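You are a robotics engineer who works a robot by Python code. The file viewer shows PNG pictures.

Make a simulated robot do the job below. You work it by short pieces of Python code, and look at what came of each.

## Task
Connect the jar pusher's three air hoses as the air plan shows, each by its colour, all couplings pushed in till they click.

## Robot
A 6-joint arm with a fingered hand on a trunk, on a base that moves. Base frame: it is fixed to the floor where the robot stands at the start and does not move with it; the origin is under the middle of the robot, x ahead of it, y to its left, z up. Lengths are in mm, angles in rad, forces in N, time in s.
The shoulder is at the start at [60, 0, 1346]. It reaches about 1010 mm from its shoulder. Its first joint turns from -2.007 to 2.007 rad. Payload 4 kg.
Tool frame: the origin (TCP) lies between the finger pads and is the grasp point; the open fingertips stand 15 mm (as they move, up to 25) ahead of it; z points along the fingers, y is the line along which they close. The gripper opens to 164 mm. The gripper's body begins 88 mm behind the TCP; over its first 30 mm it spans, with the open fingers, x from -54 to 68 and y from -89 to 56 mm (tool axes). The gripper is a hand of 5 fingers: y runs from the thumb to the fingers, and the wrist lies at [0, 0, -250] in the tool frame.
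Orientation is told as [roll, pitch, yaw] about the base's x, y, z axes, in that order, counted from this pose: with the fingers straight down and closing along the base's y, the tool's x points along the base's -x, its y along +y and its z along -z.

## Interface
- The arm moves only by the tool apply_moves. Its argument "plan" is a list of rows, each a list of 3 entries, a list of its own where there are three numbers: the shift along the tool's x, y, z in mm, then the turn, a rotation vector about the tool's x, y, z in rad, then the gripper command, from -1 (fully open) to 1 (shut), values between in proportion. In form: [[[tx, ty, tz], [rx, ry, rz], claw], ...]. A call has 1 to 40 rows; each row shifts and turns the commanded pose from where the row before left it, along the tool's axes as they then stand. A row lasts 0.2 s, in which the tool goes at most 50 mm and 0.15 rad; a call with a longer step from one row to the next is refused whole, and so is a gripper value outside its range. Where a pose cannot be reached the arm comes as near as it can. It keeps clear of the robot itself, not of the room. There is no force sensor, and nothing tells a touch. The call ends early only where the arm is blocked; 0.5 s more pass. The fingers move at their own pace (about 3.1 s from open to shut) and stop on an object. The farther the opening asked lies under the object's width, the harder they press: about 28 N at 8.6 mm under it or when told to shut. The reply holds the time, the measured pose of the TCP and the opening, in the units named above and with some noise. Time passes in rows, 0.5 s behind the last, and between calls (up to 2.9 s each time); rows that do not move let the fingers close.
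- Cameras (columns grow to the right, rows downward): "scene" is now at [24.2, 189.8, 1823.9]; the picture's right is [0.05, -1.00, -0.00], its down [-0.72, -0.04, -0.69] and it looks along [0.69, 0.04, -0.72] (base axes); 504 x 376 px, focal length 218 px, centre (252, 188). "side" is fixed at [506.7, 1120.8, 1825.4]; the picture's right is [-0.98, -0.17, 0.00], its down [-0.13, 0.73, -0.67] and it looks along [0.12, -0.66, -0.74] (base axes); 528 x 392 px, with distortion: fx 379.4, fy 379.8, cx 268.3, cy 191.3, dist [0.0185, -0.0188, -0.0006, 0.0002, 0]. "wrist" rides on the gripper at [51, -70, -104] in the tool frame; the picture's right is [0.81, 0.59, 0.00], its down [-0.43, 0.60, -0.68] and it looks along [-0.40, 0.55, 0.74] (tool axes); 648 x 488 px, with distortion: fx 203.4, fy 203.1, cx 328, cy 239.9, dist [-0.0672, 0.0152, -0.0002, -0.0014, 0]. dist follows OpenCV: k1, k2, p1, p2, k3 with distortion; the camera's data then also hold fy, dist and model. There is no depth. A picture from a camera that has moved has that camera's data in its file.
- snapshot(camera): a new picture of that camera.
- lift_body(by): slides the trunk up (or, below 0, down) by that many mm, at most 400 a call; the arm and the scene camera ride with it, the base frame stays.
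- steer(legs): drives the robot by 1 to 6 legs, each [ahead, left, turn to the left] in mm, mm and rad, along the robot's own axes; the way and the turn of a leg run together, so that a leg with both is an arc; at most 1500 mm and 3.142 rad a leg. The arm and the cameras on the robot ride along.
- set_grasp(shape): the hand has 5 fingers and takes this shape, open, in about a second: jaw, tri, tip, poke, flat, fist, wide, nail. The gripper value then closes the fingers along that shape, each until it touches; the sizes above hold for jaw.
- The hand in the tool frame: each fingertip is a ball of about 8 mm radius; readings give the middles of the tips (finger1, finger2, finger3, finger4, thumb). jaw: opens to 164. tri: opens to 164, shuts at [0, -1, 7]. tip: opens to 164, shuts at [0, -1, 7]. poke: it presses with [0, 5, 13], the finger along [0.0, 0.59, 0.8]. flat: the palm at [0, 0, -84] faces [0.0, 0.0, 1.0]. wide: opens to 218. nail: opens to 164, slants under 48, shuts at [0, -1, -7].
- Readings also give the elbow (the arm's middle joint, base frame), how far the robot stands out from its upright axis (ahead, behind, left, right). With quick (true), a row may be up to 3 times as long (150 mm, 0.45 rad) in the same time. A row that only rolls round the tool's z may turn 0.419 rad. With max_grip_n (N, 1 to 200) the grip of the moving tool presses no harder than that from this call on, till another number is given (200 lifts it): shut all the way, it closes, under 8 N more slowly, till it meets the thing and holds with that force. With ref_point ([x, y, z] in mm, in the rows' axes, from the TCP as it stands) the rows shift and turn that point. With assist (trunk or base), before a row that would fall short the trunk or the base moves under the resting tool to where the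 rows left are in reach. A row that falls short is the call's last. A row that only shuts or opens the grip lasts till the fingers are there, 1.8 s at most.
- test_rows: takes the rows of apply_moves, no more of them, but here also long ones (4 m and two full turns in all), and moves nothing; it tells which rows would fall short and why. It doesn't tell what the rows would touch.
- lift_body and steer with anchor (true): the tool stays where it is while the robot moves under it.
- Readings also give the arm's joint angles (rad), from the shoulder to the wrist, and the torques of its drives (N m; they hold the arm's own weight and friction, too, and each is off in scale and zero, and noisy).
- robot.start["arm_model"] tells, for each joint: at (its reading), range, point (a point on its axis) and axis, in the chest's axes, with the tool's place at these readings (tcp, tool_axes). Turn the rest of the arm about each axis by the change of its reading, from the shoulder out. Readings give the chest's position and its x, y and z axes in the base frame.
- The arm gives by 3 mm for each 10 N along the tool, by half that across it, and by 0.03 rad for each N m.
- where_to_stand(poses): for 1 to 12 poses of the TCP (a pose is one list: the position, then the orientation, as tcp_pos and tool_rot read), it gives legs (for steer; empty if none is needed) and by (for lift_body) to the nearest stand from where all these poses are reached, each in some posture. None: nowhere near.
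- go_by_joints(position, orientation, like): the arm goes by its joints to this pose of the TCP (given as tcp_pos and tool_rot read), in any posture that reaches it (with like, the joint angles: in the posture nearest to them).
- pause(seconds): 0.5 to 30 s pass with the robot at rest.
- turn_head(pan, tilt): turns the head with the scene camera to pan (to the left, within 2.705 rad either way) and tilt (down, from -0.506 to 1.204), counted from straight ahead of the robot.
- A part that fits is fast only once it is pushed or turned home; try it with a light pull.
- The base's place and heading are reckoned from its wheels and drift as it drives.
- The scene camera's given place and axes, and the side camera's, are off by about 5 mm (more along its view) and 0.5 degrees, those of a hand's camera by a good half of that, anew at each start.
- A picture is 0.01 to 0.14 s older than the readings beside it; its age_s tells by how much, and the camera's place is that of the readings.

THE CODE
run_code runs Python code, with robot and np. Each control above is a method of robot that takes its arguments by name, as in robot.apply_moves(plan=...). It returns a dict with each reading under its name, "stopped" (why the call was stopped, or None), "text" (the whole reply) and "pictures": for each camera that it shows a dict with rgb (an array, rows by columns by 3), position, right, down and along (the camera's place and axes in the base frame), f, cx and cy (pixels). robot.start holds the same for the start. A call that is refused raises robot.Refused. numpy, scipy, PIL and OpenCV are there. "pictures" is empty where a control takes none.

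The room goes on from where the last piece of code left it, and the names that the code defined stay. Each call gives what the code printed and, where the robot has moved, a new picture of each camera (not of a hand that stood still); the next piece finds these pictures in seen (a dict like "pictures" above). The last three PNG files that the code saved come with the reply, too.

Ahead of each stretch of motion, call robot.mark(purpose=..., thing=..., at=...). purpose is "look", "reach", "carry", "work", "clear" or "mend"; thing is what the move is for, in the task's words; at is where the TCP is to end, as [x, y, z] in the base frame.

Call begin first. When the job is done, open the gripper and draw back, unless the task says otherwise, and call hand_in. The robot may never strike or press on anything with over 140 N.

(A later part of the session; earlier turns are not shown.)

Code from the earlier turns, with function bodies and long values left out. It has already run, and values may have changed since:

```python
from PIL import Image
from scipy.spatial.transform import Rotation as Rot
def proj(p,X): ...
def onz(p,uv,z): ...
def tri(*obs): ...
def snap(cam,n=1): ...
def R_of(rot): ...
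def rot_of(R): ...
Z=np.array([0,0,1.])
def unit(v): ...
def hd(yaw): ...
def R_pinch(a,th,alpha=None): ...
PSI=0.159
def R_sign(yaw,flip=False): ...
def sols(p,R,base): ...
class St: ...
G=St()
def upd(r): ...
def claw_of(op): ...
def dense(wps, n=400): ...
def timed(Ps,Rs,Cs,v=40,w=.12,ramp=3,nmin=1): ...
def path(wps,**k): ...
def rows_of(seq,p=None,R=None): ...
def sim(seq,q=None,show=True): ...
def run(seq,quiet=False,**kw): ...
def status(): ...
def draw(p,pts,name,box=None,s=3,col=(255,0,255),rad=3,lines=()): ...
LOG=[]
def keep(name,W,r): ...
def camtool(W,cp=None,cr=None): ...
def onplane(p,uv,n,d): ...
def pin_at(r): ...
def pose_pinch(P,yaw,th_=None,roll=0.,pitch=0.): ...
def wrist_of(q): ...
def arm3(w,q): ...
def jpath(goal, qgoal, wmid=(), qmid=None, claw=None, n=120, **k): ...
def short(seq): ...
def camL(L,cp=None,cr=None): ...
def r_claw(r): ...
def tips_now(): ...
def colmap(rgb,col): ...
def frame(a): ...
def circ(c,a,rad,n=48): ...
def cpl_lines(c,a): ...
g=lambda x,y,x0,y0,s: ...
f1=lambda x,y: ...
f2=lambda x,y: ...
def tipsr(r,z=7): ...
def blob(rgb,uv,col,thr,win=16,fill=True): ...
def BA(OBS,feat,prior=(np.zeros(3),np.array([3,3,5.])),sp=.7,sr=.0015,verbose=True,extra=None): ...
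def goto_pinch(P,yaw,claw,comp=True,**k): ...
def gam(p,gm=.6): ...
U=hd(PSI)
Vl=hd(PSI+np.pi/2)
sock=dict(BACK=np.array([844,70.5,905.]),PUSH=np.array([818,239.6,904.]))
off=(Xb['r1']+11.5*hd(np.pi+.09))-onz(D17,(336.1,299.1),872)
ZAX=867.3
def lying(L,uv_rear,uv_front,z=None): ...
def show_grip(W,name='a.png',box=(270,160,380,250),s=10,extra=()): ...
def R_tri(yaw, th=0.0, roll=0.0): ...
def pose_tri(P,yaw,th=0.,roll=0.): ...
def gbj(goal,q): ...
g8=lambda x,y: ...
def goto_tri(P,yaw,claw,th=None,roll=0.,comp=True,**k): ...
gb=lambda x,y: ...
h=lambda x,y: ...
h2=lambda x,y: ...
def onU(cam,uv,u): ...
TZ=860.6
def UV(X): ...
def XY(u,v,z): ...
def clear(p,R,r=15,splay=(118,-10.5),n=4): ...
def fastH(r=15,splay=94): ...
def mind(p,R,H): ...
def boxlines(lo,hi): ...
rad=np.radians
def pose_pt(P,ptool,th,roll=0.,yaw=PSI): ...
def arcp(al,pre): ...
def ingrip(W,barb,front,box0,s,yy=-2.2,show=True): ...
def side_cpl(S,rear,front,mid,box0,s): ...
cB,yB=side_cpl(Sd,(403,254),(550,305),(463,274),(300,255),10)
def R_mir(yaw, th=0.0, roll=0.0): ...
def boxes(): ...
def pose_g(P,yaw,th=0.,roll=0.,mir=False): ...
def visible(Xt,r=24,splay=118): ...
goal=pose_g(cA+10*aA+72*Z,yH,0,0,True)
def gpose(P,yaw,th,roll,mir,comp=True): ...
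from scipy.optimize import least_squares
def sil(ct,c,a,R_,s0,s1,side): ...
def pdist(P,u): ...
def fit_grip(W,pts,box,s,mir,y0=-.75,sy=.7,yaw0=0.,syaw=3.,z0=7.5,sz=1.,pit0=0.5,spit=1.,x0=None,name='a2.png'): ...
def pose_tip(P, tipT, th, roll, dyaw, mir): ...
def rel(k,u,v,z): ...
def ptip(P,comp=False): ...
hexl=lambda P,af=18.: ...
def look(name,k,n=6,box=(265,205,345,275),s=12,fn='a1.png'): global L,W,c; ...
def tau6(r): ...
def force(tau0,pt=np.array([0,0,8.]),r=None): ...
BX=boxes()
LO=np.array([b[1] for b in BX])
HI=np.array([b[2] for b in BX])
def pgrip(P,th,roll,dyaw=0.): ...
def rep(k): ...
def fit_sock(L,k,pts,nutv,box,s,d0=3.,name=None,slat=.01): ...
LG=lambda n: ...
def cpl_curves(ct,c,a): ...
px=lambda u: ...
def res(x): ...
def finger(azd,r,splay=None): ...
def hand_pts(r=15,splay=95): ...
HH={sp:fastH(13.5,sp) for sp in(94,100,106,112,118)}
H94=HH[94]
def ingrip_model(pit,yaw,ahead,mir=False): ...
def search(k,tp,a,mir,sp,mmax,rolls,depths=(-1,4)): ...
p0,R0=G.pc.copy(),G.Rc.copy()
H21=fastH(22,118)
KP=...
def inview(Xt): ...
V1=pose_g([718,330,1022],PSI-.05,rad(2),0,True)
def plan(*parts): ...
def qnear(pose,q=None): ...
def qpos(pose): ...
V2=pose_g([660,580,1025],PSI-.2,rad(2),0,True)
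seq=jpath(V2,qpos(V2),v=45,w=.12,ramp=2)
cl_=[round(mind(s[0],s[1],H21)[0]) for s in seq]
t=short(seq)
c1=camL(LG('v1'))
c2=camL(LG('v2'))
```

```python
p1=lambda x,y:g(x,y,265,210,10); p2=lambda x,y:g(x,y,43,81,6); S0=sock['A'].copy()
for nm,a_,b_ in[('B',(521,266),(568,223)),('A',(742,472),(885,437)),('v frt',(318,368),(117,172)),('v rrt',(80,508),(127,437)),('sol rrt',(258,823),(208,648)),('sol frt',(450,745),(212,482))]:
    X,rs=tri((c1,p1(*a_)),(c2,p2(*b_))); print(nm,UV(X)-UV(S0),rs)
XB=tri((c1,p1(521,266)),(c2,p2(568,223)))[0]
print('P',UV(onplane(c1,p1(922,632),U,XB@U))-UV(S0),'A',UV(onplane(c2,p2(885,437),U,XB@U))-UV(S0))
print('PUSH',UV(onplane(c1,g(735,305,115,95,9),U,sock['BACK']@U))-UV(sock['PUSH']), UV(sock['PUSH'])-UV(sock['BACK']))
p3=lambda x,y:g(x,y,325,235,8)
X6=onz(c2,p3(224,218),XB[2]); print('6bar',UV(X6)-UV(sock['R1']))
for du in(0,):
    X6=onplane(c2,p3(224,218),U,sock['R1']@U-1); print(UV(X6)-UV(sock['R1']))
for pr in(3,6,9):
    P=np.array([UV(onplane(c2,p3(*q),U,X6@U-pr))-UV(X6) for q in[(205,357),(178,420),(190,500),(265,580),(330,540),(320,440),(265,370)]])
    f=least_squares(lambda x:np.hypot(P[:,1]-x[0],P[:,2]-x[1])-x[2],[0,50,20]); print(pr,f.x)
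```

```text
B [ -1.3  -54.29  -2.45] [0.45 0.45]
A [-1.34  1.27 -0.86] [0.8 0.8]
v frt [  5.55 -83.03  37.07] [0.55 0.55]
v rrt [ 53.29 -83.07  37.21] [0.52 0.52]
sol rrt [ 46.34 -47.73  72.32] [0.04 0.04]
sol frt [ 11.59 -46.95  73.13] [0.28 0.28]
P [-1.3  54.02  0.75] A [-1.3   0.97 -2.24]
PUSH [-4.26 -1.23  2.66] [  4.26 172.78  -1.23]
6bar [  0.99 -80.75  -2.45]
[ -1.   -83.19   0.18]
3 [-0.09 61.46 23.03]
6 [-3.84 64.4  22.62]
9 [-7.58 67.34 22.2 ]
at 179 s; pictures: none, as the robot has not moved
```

```python
sock['B']=XB.copy(); sock['B'][2]=902.5; sock['A']=sock['B']+55*Vl; sock['P']=sock['B']+109.5*Vl
sock['PUSH']=sock['PUSH']-3.5*U-1.2*Vl+0.8*Z; sock['R1']=sock['R1']-1*U+.5*Vl-.5*Z
def boxes():
    B=[]
    for k in('BACK','PUSH'):
        u,v,z=UV(sock[k]); B.append((k+'cap',(u+5,v-25,TZ),(u+57,v+25,z+39)))
    u,v0,z=UV(sock['BACK']); v1=UV(sock['PUSH'])[1]
    B+=[('rod',(u+7,v0,z+27),(u+11,v1,z+32)),('rod2',(u+50,v0,z+27),(u+54,v1,z+32)),('tube',(u+8,v0,z-10),(u+54,v1,z+10)),('tube',(u+14,v0,z-18),(u+48,v1,z+18)),('tube',(u+22,v0,z-23),(u+40,v1,z+23))]
    B+=[('paddle',(u-2,v0-98,TZ+24),(u+66,v0-73,TZ+64)),('prod',(u+26,v0-74,z-5),(u+36,v0,z+5))]
    u,v,z=UV(sock['A']); B+=[('valve',(u+5.5,v-83,TZ),(u+54.5,v+83,z+39.5)),('sol',(u+12.5,v-48,z+39),(u+48,v+48,z+74.5))]
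    u,v,z=UV(sock['R1']); B+=[('reg',(u+5,v-125,TZ),(u+57,v+41,TZ+131))]
    for dv in(0,-84):
        B+=[('knob',(u+14,v+dv-17,TZ+131),(u+48,v+dv+17,TZ+160))]
        for a_,b_ in((23,8),(20,14),(14,20),(8,23)): B+=[('gauge',(u-5,v+dv-a_,z+61-b_),(u+5,v+dv+a_,z+61+b_))]
    B+=[('table',(300,-2000,TZ-100),(1200,2000,TZ)),('wall',(U@np.array([1084,-127,0]),-2000,0),(1500,2000,3000))]
    return B
def setbox():
    global BX,LO,HI
    BX=boxes(); LO=np.array([b[1] for b in BX]); HI=np.array([b[2] for b in BX])
setbox()
def search(k,tp,a,mir,sp,mmax,rolls,depths=(-1,4),ths=range(0,34,2),dys=range(-16,17,2)):
    best=None
    for th in ths:
        for dy in dys:
            R=pose_tip(sock[k],tp,rad(th),0,rad(dy),mir)[1]; mis=np.degrees(np.arccos((R@a)@U))
            if mis>mmax: continue
            for ro in rolls:
                m=min(mind(*pose_tip(sock[k]+d*U,tp,rad(th),rad(ro),rad(dy),mir),HH[sp]) for d in depths)
                if best is None or m[0]>best[0]: best=(round(float(m[0]),1),m[1],'th',th,'ro',ro,'dy',dy,'mis',round(float(mis),1))
    return best
for yw in(-4,3):
  tp,a=ingrip_model(6,yw,26)
  for sp in(112,94):
    for mm in(6,12,17): print(yw,sp,mm,search('A',tp,a,False,sp,mm,(20,40,60,65,70,75,80,85,90)))
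```

```text
-4 112 6 (-6.1, 'f1/valve', 'th', 10, 'ro', 70, 'dy', -2, 'mis', 4.5)
-4 112 12 (-5.8, 'f1/sol', 'th', 0, 'ro', 60, 'dy', -8, 'mis', 7.2)
-4 112 17 (-5.0, 'f1/valve', 'th', 22, 'ro', 65, 'dy', -8, 'mis', 16.5)
-4 94 6 (-11.6, 'f1/valve', 'th', 4, 'ro', 65, 'dy', -2, 'mis', 2.8)
-4 94 12 (-10.4, 'f1/sol', 'th', 12, 'ro', 75, 'dy', 6, 'mis', 11.6)
-4 94 17 (-10.4, 'f1/sol', 'th', 12, 'ro', 75, 'dy', 6, 'mis', 11.6)
3 112 6 (-5.9, 'f2/valve', 'th', 4, 'ro', 70, 'dy', -2, 'mis', 5.4)
3 112 12 (-5.3, 'f1/sol', 'th', 12, 'ro', 70, 'dy', -4, 'mis', 9.2)
3 112 17 (-4.6, 'f1/valve', 'th', 20, 'ro', 70, 'dy', -6, 'mis', 16.5)
3 94 6 (-10.5, 'f1/valve', 'th', 10, 'ro', 75, 'dy', 2, 'mis', 4.1)
3 94 12 (-10.4, 'f1/sol', 'th', 14, 'ro', 75, 'dy', 2, 'mis', 8.1)
3 94 17 (-10.4, 'f1/sol', 'th', 14, 'ro', 75, 'dy', 2, 'mis', 8.1)
at 179 s; pictures: none, as the robot has not moved
```

```python
for k,mir,rolls in(('P',False,(-50,-40,-30,-20)),('B',True,(-50,-40,-30,-20)),('PUSH',False,(-50,-40,-30,-20)),('R1',False,(-80,-75,-70,-65,-60,-50,-40)),('R1',True,(60,70,75,80,85,90))):
    tp,a=ingrip_model(4,-3,27.5,mir)
    for sp in(100,94):
        print(k,mir,sp,[search(k,tp,a,mir,sp,mm,rolls,ths=range(0,20,2),dys=range(-8,13,2)) for mm in(5,10)])
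def R_pen(e,yaw=PSI,spin=0.):
    a=hd(yaw); R=np.c_[np.cross(-Z,a),-Z,a]          # thumb up, fingers below
    return Rot.from_rotvec(np.cross(Z,a)*e).as_matrix()@R@Rot.from_rotvec([0,0,spin]).as_matrix()
GP=np.array([0,0,6.])
def pose_pen(P,e,yaw=PSI,spin=0.):
    R=R_pen(rad(e),yaw,spin); return np.array(P,float)-R@GP,R
for e in(14,18,22):
    print(e,'open',clear(*pose_pen(rel('P',-23,0,0),e),r=30,splay=118,n=3),'| seated',clear(*pose_pen(rel('A',-16,0,0),e),r=14,splay=94,n=3))
for base in([271,168,1342],[271,168,1180],[200,168,1180],[200,260,1200],[180,330,1200]):
    ps=pose_pen(rel('A',-25,0,0),18); print(base,np.round(ps[0]-250*ps[1][:,2]),[np.round(q,2).tolist() for q in sols(*ps,base)])
```

```text
P False 100 [(2.8, 'f1/valve', 'th', 8, 'ro', -40, 'dy', 0, 'mis', 5.0), (4.2, 'f1/valve', 'th', 12, 'ro', -40, 'dy', 2, 'mis', 9.4)]
P False 94 [(-3.7, 'f1/valve', 'th', 8, 'ro', -30, 'dy', 0, 'mis', 5.0), (-1.0, 'f1/valve', 'th', 8, 'ro', -20, 'dy', 6, 'mis', 9.8)]
B True 100 [(3.1, 'f4/valve', 'th', 8, 'ro', -40, 'dy', 0, 'mis', 5.0), (4.6, 'f4/valve', 'th', 12, 'ro', -40, 'dy', 2, 'mis', 9.4)]
B True 94 [(-3.3, 'f4/valve', 'th', 8, 'ro', -30, 'dy', 0, 'mis', 5.0), (-0.5, 'f4/valve', 'th', 8, 'ro', -20, 'dy', 6, 'mis', 9.8)]
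PUSH False 100 [(3.5, 'f1/PUSHcap', 'th', 8, 'ro', -30, 'dy', 0, 'mis', 5.0), (5.6, 'f2/PUSHcap', 'th', 12, 'ro', -40, 'dy', 2, 'mis', 9.4)]
PUSH False 94 [(-2.5, 'f1/PUSHcap', 'th', 4, 'ro', -20, 'dy', 2, 'mis', 5.0), (1.5, 'f2/PUSHcap', 'th', 8, 'ro', -30, 'dy', 6, 'mis', 9.8)]
R1 False 100 [(-6.8, 'f1/reg', 'th', 4, 'ro', -65, 'dy', -8, 'mis', 5.0), (-6.8, 'f1/reg', 'th', 12, 'ro', -60, 'dy', -4, 'mis', 8.1)]
R1 False 94 [(-10.5, 'f1/reg', 'th', 0, 'ro', -60, 'dy', -6, 'mis', 5.0), (-10.5, 'f1/reg', 'th', 0, 'ro', -60, 'dy', -6, 'mis', 5.0)]
R1 True 100 [(-9.1, 'f4/reg', 'th', 2, 'ro', 85, 'dy', -6, 'mis', 3.6), (-8.7, 'f4/reg', 'th', 0, 'ro', 85, 'dy', -8, 'mis', 6.4)]
R1 True 94 [(-12.2, 'f4/reg', 'th', 4, 'ro', 90, 'dy', -8, 'mis', 5.0), (-11.9, 'f4/reg', 'th', 6, 'ro', 90, 'dy', -8, 'mis', 5.4)]
14 open f2/table:-4 f3/table:-4 palm/table:13 | seated f2/table:5 f3/table:5 f1/valve:8
18 open f2/table:0 f3/table:0 th/valve:11 | seated f1/valve:6 f4/valve:6 th/valve:9
22 open f2/table:5 f3/table:5 th/valve:9 | seated f1/valve:5 f4/valve:5 th/valve:8
[271, 168, 1342] [514. 438. 982.] [[-0.97, 1.34, 1.96, -2.36, 1.37, 0.12], [-0.97, 1.34, 1.96, 0.78, -1.37, -3.02]]
[271, 168, 1180] [514. 438. 982.] [[-0.97, 0.84, 2.3, -2.33, 1.26, 0.0], [-0.97, 0.84, 2.3, 0.81, -1.26, -3.14]]
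[200, 168, 1180] [514. 438. 982.] [[-0.81, 0.86, 2.18, -2.47, 1.18, -0.06], [-0.81, 0.86, 2.18, 0.68, -1.18, 3.08]]
[200, 260, 1200] [514. 438. 982.] [[-0.61, 0.91, 2.31, -2.7, 1.32, 0.03], [-0.61, 0.91, 2.31, 0.44, -1.32, -3.11]]
[180, 330, 1200] [514. 438. 982.] [[-0.37, 0.91, 2.35, -2.93, 1.36, 0.02], [-0.37, 0.91, 2.35, 0.21, -1.36, -3.12]]
at 179 s; pictures: none, as the robot has not moved
```

```python
Sd=snap('side',6); cB=onz(dict(Sd,position=np.array(Sd['position'])+off),blob(Sd['rgb'],(346,282),'red',25),ZAX); print(cB)
aB=hd(yB); DZ=150.
goal=pose_g(cB+8*aB*0+(80+DZ)*Z,yB,rad(5))
print(sols(*goal,G.cp))
seq=jpath(goal,qpos(goal),wmid=[(530,600,1335)],v=45,w=.12,ramp=2); Q=sim(seq); t=short(seq); print(t)
if t.startswith('every'):
    robot.mark(purpose="reach",thing="other red hose coupling",at=[float(x) for x in cB])
    r=run(seq)
    if not r['stopped']:
        r=robot.lift_body(by=-DZ); upd(r); G.pc=G.pc-DZ*Z; status(); print(r['stopped'],G.cp)
    W=snap('wrist',4); keep('r2a',W,r); L=LOG[-1]; c=camL(L); u_,v_=np.round(proj(c,cB)).astype(int); bx=(u_-40,v_-35,u_+40,v_+35); print(bx)
    draw(gam(c,.7),[cB],'a1.png',bx,12)
```

```text
Traceback (most recent call last):
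  File "code133", line 2, in <module>
    Sd=snap('side',6); cB=onz(dict(Sd,position=np.array(Sd['position'])+off),blob(Sd['rgb'],(346,282),'red',25),ZAX); print(cB)
                          ~~~^^^^^^^^^^^^^^^^^^^^^^^^^^^^^^^^^^^^^^^^^^^^^^^^^^^^^^^^^^^^^^^^^^^^^^^^^^^^^^^^^^^^^^^
  File "code2", line 19, in onz
    o,d=ray(p,uv); return o+d*(z-o[2])/d[2]
        ~~~^^^^^^
  File "code2", line 12, in ray
    q=cv2.undistortPointsIter(np.array([[uv]],float),K,D,None,None,(3,100,1e-9))[0,0]
      ~~~~~~~~~~~~~~~~~~~~~~~^^^^^^^^^^^^^^^^^^^^^^^^^^^^^^^^^^^^^^^^^^^^^^^^^^^
cv2.error: OpenCV(4.12.0) /io/opencv/modules/calib3d/src/undistort.dispatch.cpp:538: error: (-215:Assertion failed) npoints >= 0 && src.isContinuous() && (depth == CV_32F || depth == CV_64F) in function 'undistortPoints'
at 179 s; pictures: none, as the robot has not moved
```

```python
draw(gam(dict(Sd,position=np.array(Sd['position'])+off),.7),[cB],'a2.png',(300,255,380,305),8)
aB=hd(yB); DZ=150.
goal=pose_g(cB+(80+DZ)*Z,yB,rad(5))
print(sols(*goal,G.cp))
seq=jpath(goal,qpos(goal),wmid=[(530,600,1335)],v=45,w=.12,ramp=2); Q=sim(seq); t=short(seq); print(t)
if t.startswith('every'):
    robot.mark(purpose="reach",thing="other red hose coupling",at=[float(x) for x in cB])
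    r=run(seq)
    if not r['stopped']:
        r=robot.lift_body(by=-DZ); upd(r); G.pc=G.pc-DZ*Z; status(); print(r['stopped'],G.cp)
    W=snap('wrist',4); keep('r2a',W,r); L=LOG[-1]; c=camL(L); u_,v_=np.round(proj(c,cB)).astype(int); bx=(u_-40,v_-35,u_+40,v_+35); print(bx)
    draw(gam(c,.7),[cB],'a1.png',bx,12)
```

```text
[array([-1.39,  0.3 ,  2.25,  0.16,  0.59, -0.1 ]), array([-1.39,  0.3 ,  2.25, -2.98, -0.59,  3.04])]
rows 9 end q [-1.39  0.29  2.25  0.16  0.59 -0.1 ] min margins [0.57 0.61 0.31 2.71 0.81 2.42] max step [0.07 0.06 0.07 0.03 0.   0.07]
every row is in reach
t 181.5 p [ 382.6  567.7 1107.5] err [1.5 1.1 2.2] rot err mrad [-1.  -0.1  3.3] open 30.9
 tips [[113.5, -36.9, -10.8], [13.9, 18.8, 7.5], [-13.8, 20.3, 6.8], [-111.9, -35.5, -10.5], [0.7, -23.2, 6.5]]
 q [-1.386, 0.291, 0.0, 2.25, 0.155, 0.602, -0.106] tau [0.83, -15.05, 1.07, -5.36, 0.02, -0.04, -0.17]
t 183.9 p [382.2 567.5 958.5] err [1.1 0.9 3.2] rot err mrad [-1.  -0.1  3.3] open 30.9
 tips [[113.5, -36.9, -10.8], [13.9, 18.8, 7.5], [-13.8, 20.3, 6.8], [-111.9, -35.5, -10.5], [0.7, -23.2, 6.5]]
 q [-1.388, 0.284, 0.0, 2.25, 0.154, 0.607, -0.103] tau [0.54, -14.98, 1.02, -6.06, 0.13, -0.14, -0.21]
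None [ 269.   170.4 1190.3]
(np.int64(277), np.int64(141), np.int64(357), np.int64(211))
at 184 s; pictures: scene, wrist, side, a2.png, a1.png
```

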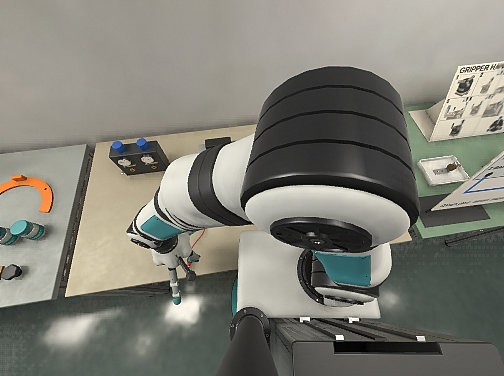

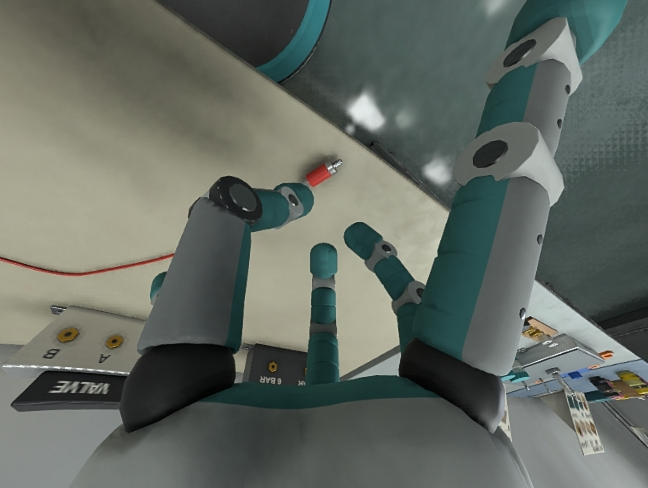

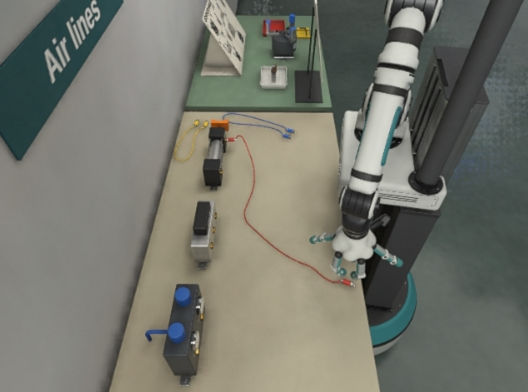

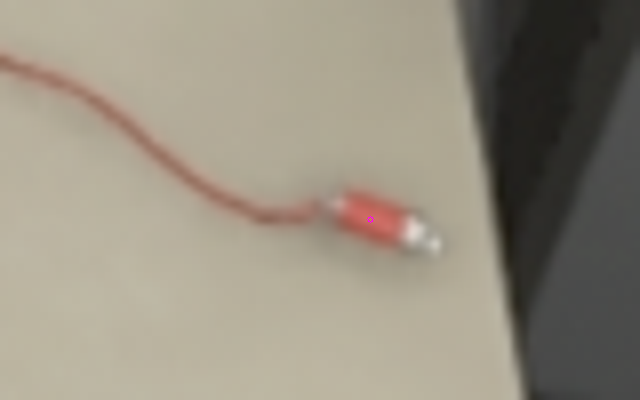

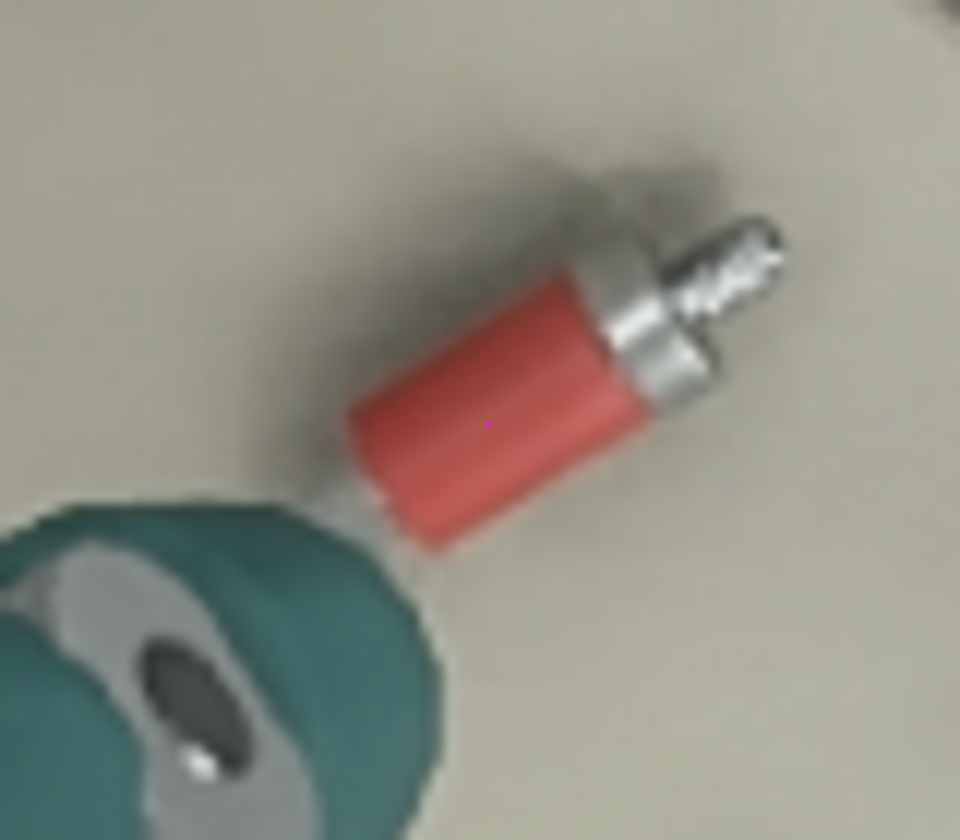

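```python
rim,yB=lying(L,g(391,485,277,141,12),g(613,338,277,141,12)); aB=hd(yB); gB=rim+10.8*aB
THP=rad(5)
seq=path([(*gpose(gB+15*Z,yB,THP,0,False),G.claw)],v=20,ramp=2)
robot.mark(purpose="reach",thing="other red hose coupling",at=[float(x) for x in gB])
r=run(seq); W=snap('wrist',4); keep('r2b',W,r); L=LOG[-1]; c=camL(L); u_,v_=np.round(proj(c,gB)).astype(int); bx=(u_-40,v_-35,u_+50,v_+35); print(bx)
draw(gam(c,.7),[],'a1.png',bx,12,lines=list(cpl_curves(c,rim,aB).values()),col=(0,255,255)); None
```

```text
rear [389.38 562.98 867.3 ] len 21.9 yaw 2.878
t 185.5 p [379.3 566.2 888.9] err [0.5 0.5 1.9] rot err mrad [ 1.6 -1.7  1.1] open 30.9
 tips [[113.5, -36.9, -10.8], [13.9, 18.8, 7.5], [-13.8, 20.3, 6.8], [-111.9, -35.5, -10.5], [0.7, -23.2, 6.5]]
 q [-1.391, 0.459, 0.0, 2.25, 0.213, 0.431, -0.112] tau [0.57, -18.02, 0.64, -3.73, 0.19, -0.19, -0.2]
(np.int64(281), np.int64(181), np.int64(371), np.int64(251))
at 185 s; pictures: scene, wrist, side, a1.png
```

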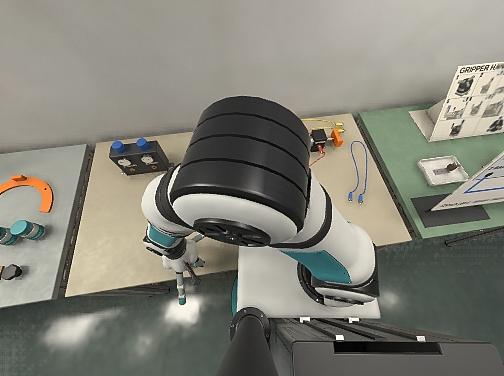

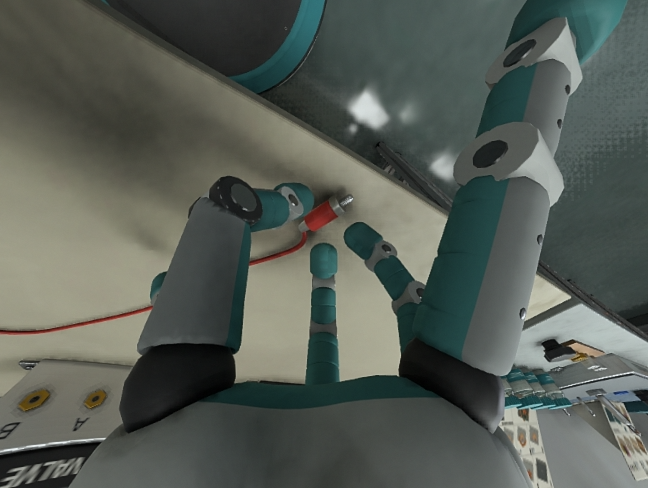

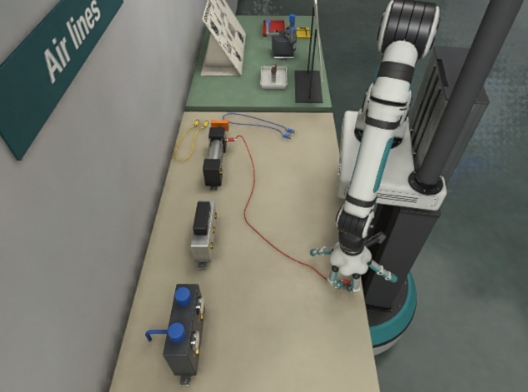

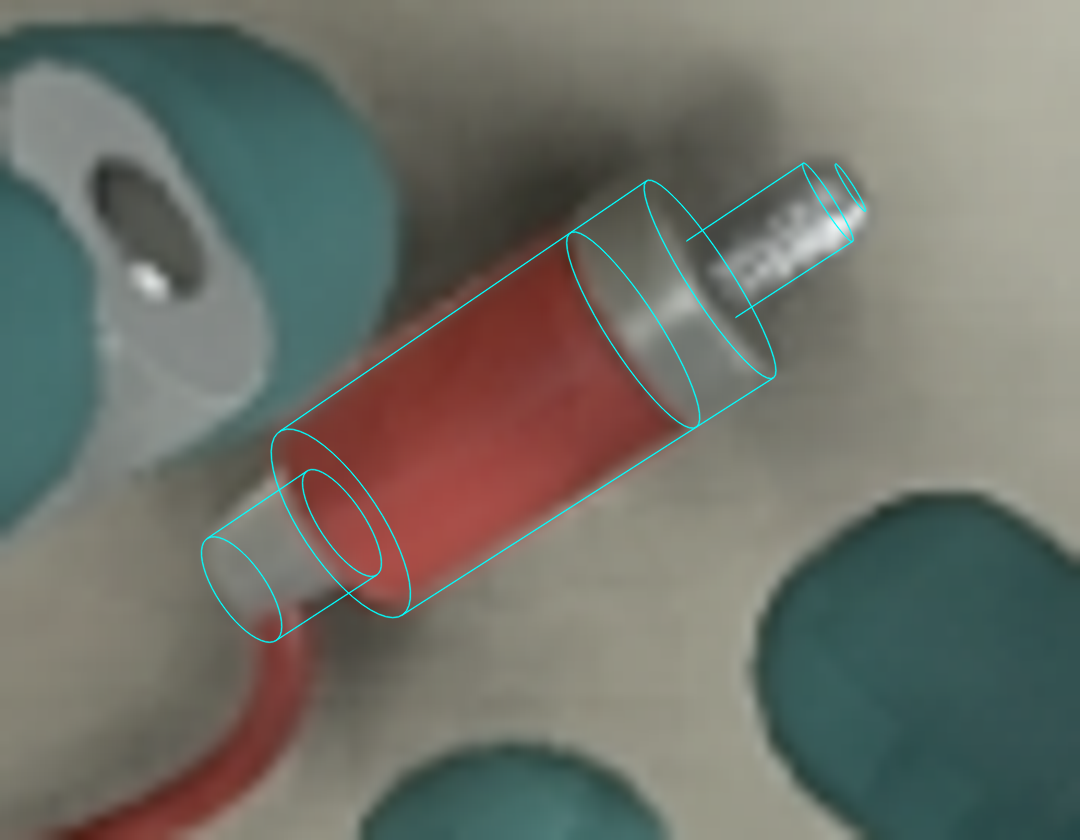

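```python
pg=gpose(gB-0.8*Z,yB,THP,0,False)
seq=path([(*pg,G.claw)],v=8,ramp=1)+[(*pg,claw_of(13))]*3
robot.mark(purpose="reach",thing="other red hose coupling",at=[float(x) for x in pg[0]])
r=run(seq,max_grip_n=12); W=snap('wrist',4); keep('r2c',W,r); L=LOG[-1]
draw(gam(camL(L),.7),[],'a1.png',(290,180,380,255),12,lines=list(cpl_curves(camL(L),rim,aB).values()),col=(0,255,255)); None
```

```text
t 187.5 p [380.5 566.4 876.1] err [1.1 0.3 3.5] rot err mrad [ 2.3 -3.   1. ] open 16.1
 tips [[112.0, -37.1, -9.6], [8.1, 13.1, 6.1], [-9.0, 11.2, 6.0], [-111.5, -36.5, -9.9], [0.6, -14.3, 6.0]]
 q [-1.391, 0.496, 0.0, 2.243, 0.223, 0.398, -0.126] tau [0.5, -16.17, 1.25, -2.84, 0.04, 0.24, -0.25]
at 187 s; pictures: scene, wrist, side, a1.png
```

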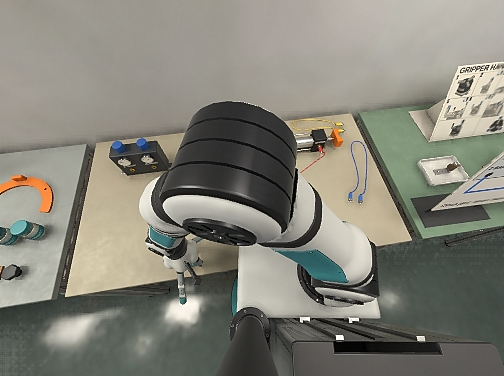

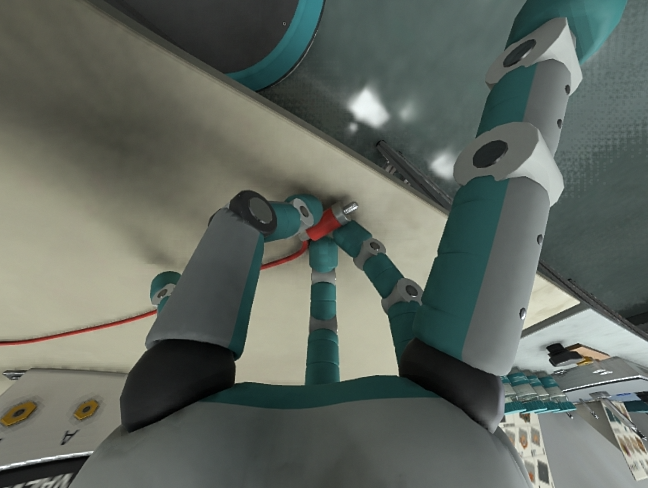

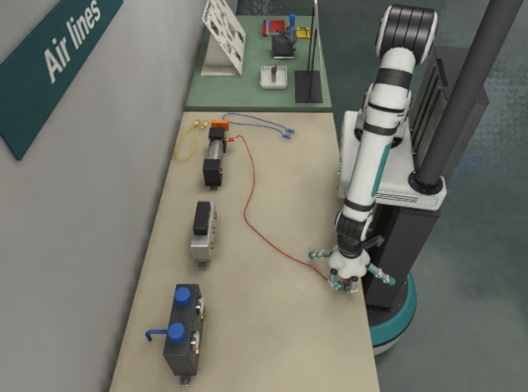

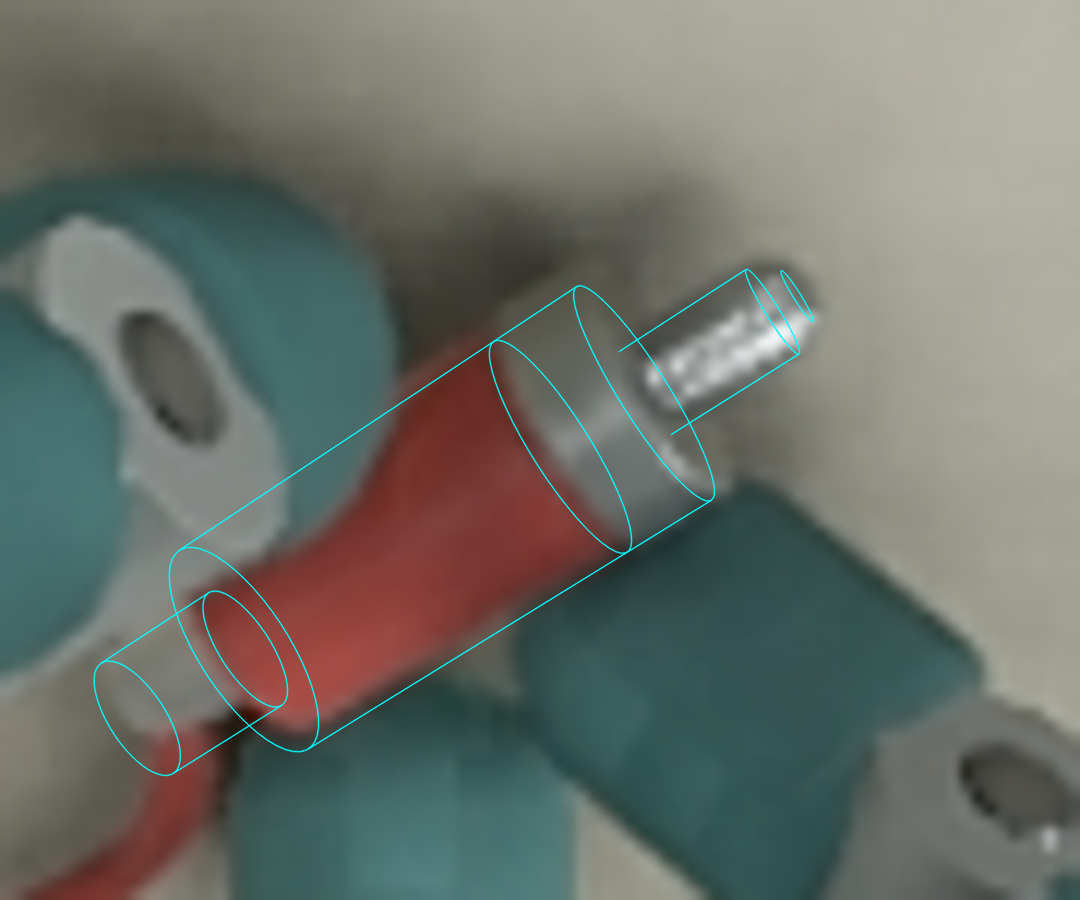

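```python
MIR=False; tipT,aT=ingrip_model(4,-1,26.3); ORI=(rad(7),rad(-35),rad(1))
print('mis',np.degrees(np.arccos((ptip(sock['P'])[1]@aT)@U)))
for w in[(-110,10,10),(-90,10,10),(-70,14,10),(-50,14,8),(-30,14,4),(-15,13,0),(-3,10,0),(-2,0,0),(5,0,0)]:
    p,R=ptip(rel('P',*w)); Xt=(np.array([sock['P'],sock['A']])-p)@R; print(w,clear(p,R,r=13.5,splay=94,n=2),'|',clear(p,R,r=13.5,splay=100,n=1),'vis',visible(Xt,13.5,97),inview(Xt),np.round(proj(camtool(W),Xt[0])))
goal=ptip(rel('P',-85,12,12)); print(sols(*goal,G.cp))
p0,R0=G.pc.copy(),G.Rc.copy()
seq=plan(lambda:[(p0,R0,G.claw)]*2+path([(p0+40*Z,R0,G.claw)],v=9,ramp=2),lambda:jpath(goal,qpos(goal),wmid=[(500,600,1170)],v=28,w=.12,ramp=2))
Q=sim(seq); print([round(mind(s[0],s[1],H94)[0]) for s in seq]); print(np.round([s[0] for s in seq[::3]])); print(short(seq[:40]))
for e in(18,):
  for k,u in(('P',-24),('P',-36),('A',-36),('A',-10)):
    ps=pose_pen(rel(k,u,0,0),e); print(k,u,[np.round(q,2).tolist() for q in sols(*ps,G.cp)], robot.where_to_stand(poses=[[*map(float,ps[0]),*map(float,rot_of(ps[1]))]])['text'][:150].replace('\n',' '))
```

```text
mis 3.602175009512616
(-110, 10, 10) f4/table:22 f1/table:38 | f4/table:23 vis [ 2. -7.] [ True  True] [516.  90.]
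(-90, 10, 10) f4/table:22 f1/valve:28 | f4/table:23 vis [-7. -5.] [ True  True] [482. 112.]
(-70, 14, 10) f1/valve:13 f4/table:22 | f1/valve:14 vis [-2.  1.] [ True  True] [449. 137.]
(-50, 14, 8) f1/valve:8 f4/table:20 | f1/valve:12 vis [6. 6.] [ True  True] [422. 158.]
(-30, 14, 4) f1/valve:8 cam/reg:15 | f1/valve:12 vis [12.  9.] [ True  True] [397. 181.]
(-15, 13, 0) f1/valve:7 cam/reg:9 | cam/reg:9 vis [16. 12.] [ True  True] [380. 197.]
(-3, 10, 0) f1/valve:5 f2/valve:9 | f2/valve:9 vis [14. 12.] [ True  True] [363. 206.]
(-2, 0, 0) f1/valve:-3 f2/valve:8 | f1/valve:4 vis [15. 11.] [ True  True] [358. 202.]
(5, 0, 0) f2/valve:2 f2/sol:2 | f2/valve:2 vis [9. 7.] [ True  True] [349. 208.]
[array([-1.06,  0.79,  1.65, -0.51,  1.17,  2.73]), array([-1.06,  0.79,  1.65,  2.63, -1.17, -0.41])]
rows 35 end q [-1.06  0.79  1.65 -0.51  1.17  2.73] min margins [0.56 0.71 0.31 2.36 0.24 0.27] max step [0.02 0.03 0.03 0.03 0.03 0.12]
[-9, -9, -7, -1, 7, 15, 23, 28, 31, 32, 35, 38, 42, 43, 44, 44, 42, 39, 37, 35, 32, 30, 28, 26, 24, 23, 22, 22, 23, 25, 27, 31, 32, 26, 24]
[[379. 566. 873.]
 [379. 566. 881.]
 [379. 566. 905.]
 [383. 566. 913.]
 [414. 561. 918.]
 [448. 556. 921.]
 [483. 550. 924.]
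 [519. 545. 927.]
 [554. 540. 928.]
 [589. 535. 927.]
 [623. 532. 924.]
 [654. 531. 922.]]
every row is in reach
P -24 [[-1.06, 0.89, 2.18, -2.22, 1.21, -0.06], [-1.06, 0.89, 2.18, 0.92, -1.21, 3.08]] legs: [] by: 0.0
P -36 [[-1.09, 0.89, 2.2, -2.2, 1.22, -0.05], [-1.09, 0.89, 2.2, 0.95, -1.22, 3.09]] legs: [] by: 0.0
A -36 [[-0.99, 0.87, 2.31, -2.32, 1.28, 0.03], [-0.99, 0.87, 2.31, 0.82, -1.28, -3.11]] legs: [] by: 0.0
A -10 [[-0.93, 0.88, 2.26, -2.37, 1.25, -0.0], [-0.93, 0.88, 2.26, 0.77, -1.25, 3.14]] legs: [] by: 0.0
at 187 s; pictures: scene, wrist, side
```

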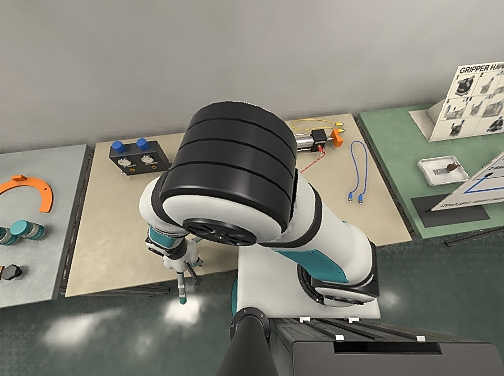

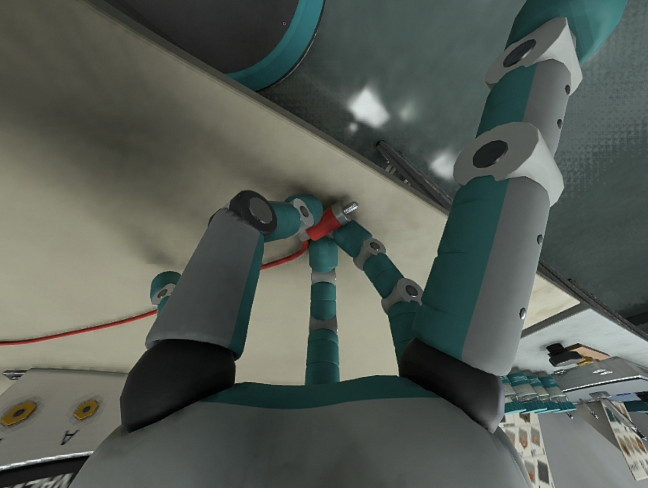

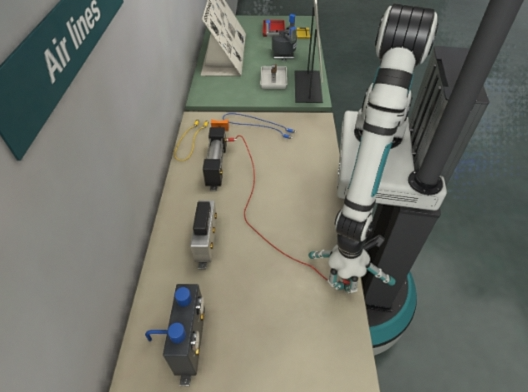

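```python
ORI=(rad(7),rad(-30),rad(1)); goal=ptip(rel('P',-128,12,14))
seq=plan(lambda:[(p0,R0,G.claw)]+path([(p0+42*Z,R0,G.claw)],v=10,ramp=2),lambda:jpath(goal,qpos(goal),wmid=[(480,600,1172)],v=28,w=.13,ramp=2))
Q=sim(seq); print(min(round(mind(s[0],s[1],H94)[0]) for s in seq[6:])); t=short(seq[:40]); print(t)
if t.startswith('every'):
    robot.mark(purpose="carry",thing="other red hose coupling",at=[float(x) for x in goal[0]])
    r=run(seq); W=snap('wrist',6); keep('r2d',W,r); L=LOG[-1]; c=camL(L)
    draw(gam(c,.7),[],'a1.png',(290,180,380,255),12)
    u_,v_=np.round(proj(c,sock['P'])).astype(int); bx=(u_-45,max(0,v_-35),u_+35,v_+45); print(bx)
    draw(gam(c,.6),[],'a2.png',bx,11,lines=[hexl(sock['P'],16),hexl(sock['A'],16)],col=(0,255,255))
```

```text
rows 32 end q [-1.11  0.68  1.81 -0.46  1.06  2.78] min margins [0.56 0.7  0.31 2.4  0.36 0.22] max step [0.02 0.02 0.02 0.03 0.03 0.13]
27
every row is in reach
t 195.0 p [616.8 522.4 925.4] err [ 1.6 -1.1  1.4] rot err mrad [-2.   1.5  3. ] open 16.0
 tips [[98.5, -32.3, 1.4], [7.5, 10.0, 4.8], [-9.0, 11.2, 6.0], [-88.6, -27.5, 4.9], [0.0, -13.8, 6.2]]
 q [-1.107, 0.675, 0.0, 1.82, -0.463, 1.059, 2.777] tau [0.22, -23.04, 0.7, -4.88, -0.31, 0.4, -0.13]
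(np.int64(495), np.int64(33), np.int64(575), np.int64(113))
at 195 s; pictures: scene, wrist, side, a1.png, a2.png
```

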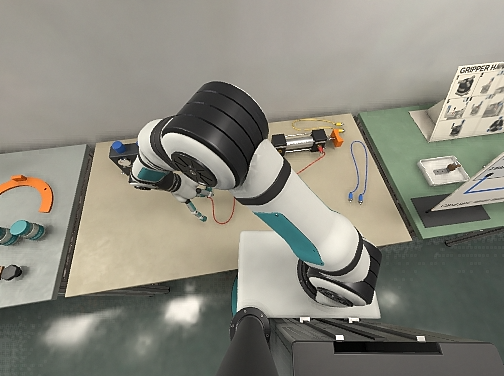

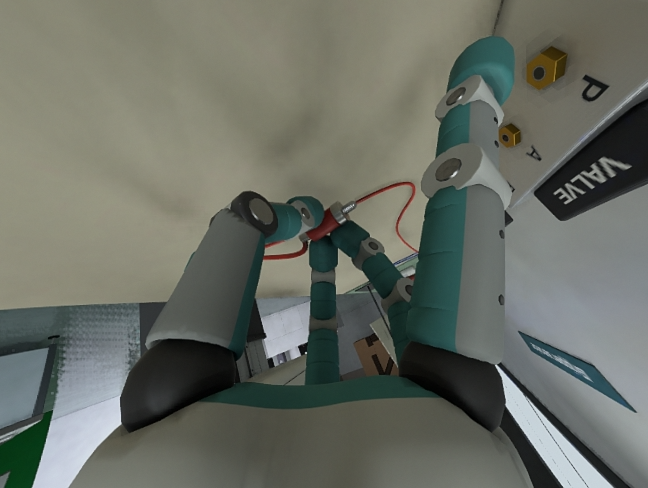

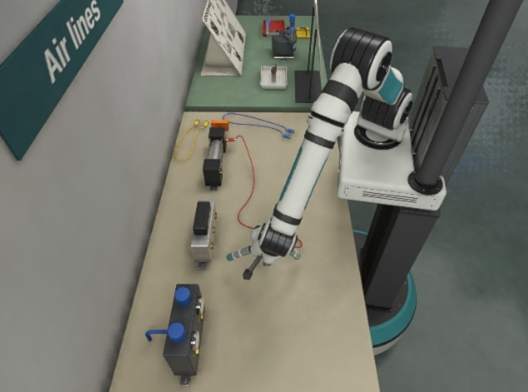

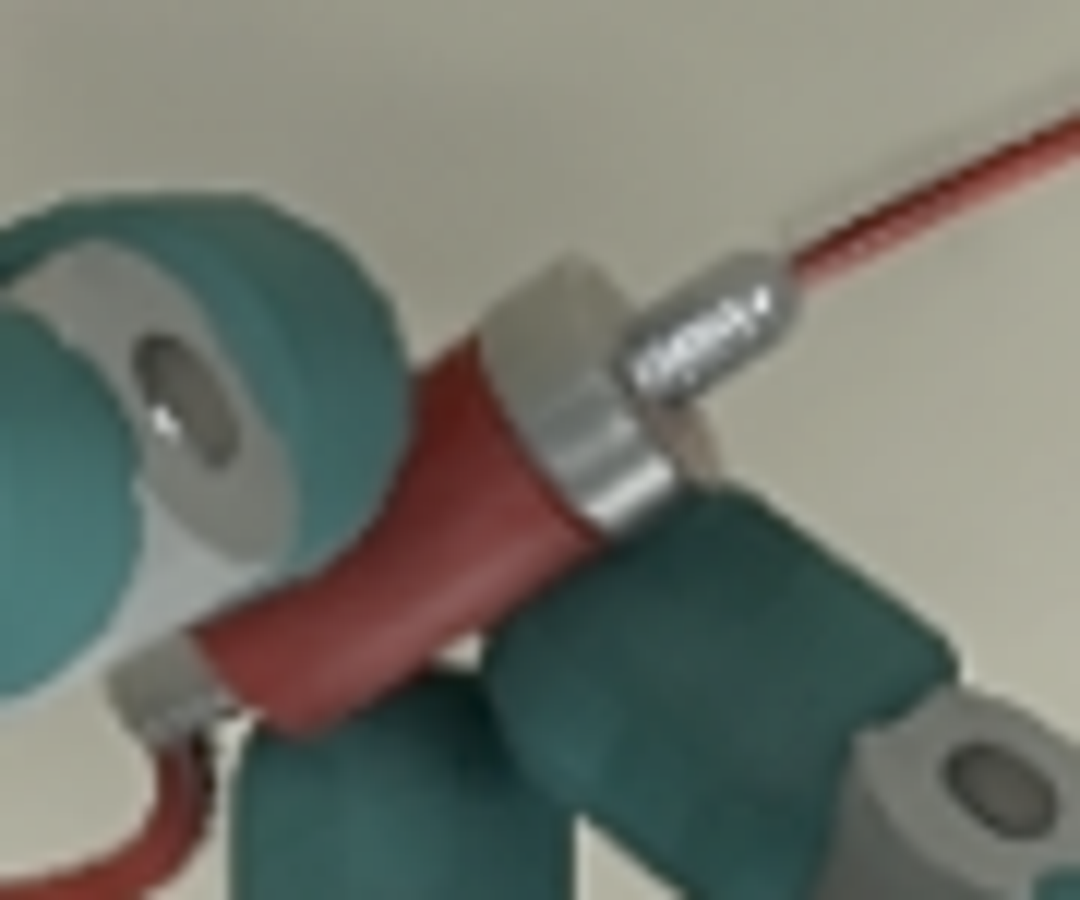

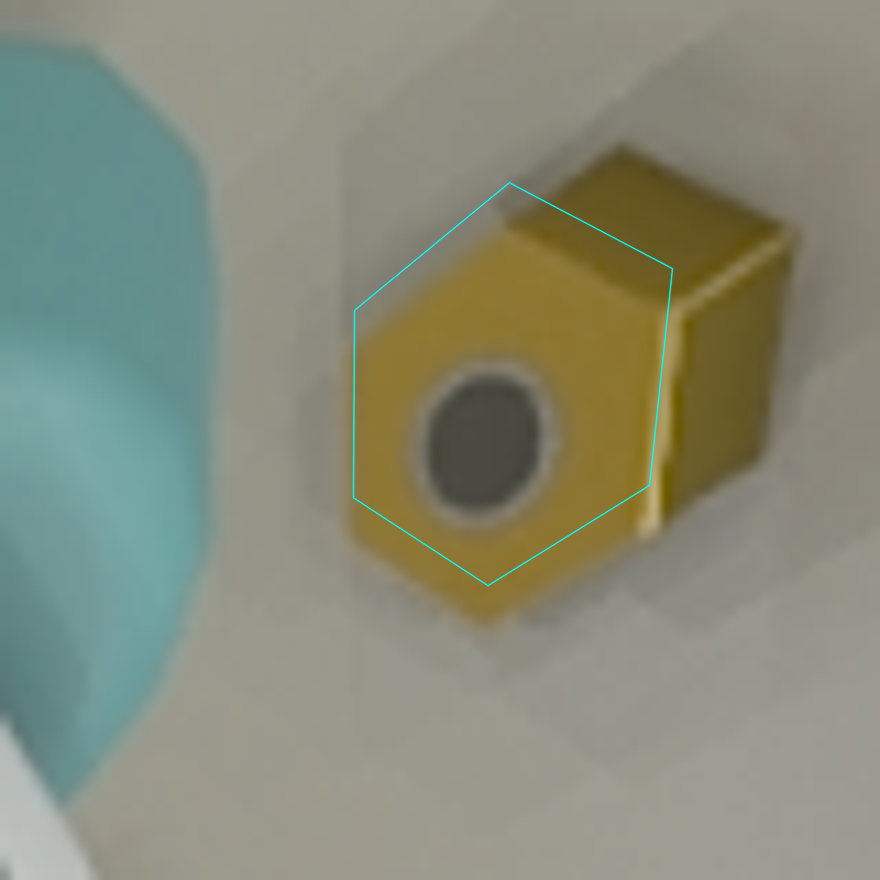

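```python
obsP=[(c,g(485,441,495,33,11))]
PT=dict(s=[(440,367),(520,297),(400,678),(480,627),(560,573)],rim=[(190,635),(240,700),(300,737)],front=[(473,335),(497,405),(545,480),(610,542)],collar=[(572,255),(620,290),(700,415),(722,470)],n=[(690,285),(735,257),(720,372),(775,333)],tip0=[(760,250)],tip=[(800,295)],barb=[(108,680),(130,728)],b=[(150,650)])
tipT,aT=fit_grip(W,PT,(290,180,380,255),12,False,y0=-1.4,sy=.6,yaw0=-1,syaw=2.5,z0=9,sz=1.,pit0=4.5,spit=1.5,name='a3.png')
seq=path([(*ptip(rel('P',-48,14,8),True),G.claw)],v=22,ramp=2)
robot.mark(purpose="carry",thing="other red hose coupling",at=[float(x) for x in seq[-1][0]])
r=run(seq); W=snap('wrist',6); keep('r2e',W,r); L=LOG[-1]; c=camL(L)
u_,v_=np.round(proj(c,sock['P'])).astype(int); bx=(u_-35,max(0,v_-25),u_+25,v_+45); print(bx)
draw(gam(c,.6),[],'a2.png',bx,14,lines=[hexl(sock['P'],16),hexl(sock['A'],16)],col=(0,255,255)); None
```

```text
rim [-9.48 -0.83  8.43] pitch 2.8 yaw -3.7 tip [27.1  -3.17 10.22] rms px 0.52
t 196.6 p [695.3 536.  919.5] err [ 3.5 -1.2  2.6] rot err mrad [-2.5  3.5  3. ] open 16.0
 tips [[98.5, -32.3, 1.4], [7.5, 10.0, 4.8], [-9.0, 11.2, 6.0], [-88.6, -27.5, 4.9], [0.0, -13.8, 6.2]]
 q [-0.997, 0.789, 0.0, 1.625, -0.494, 1.101, 2.663] tau [-0.1, -24.96, 0.94, -5.48, -0.44, 0.27, -0.11]
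(np.int64(382), np.int64(135), np.int64(442), np.int64(205))
at 197 s; pictures: scene, wrist, side, a3.png, a2.png
```

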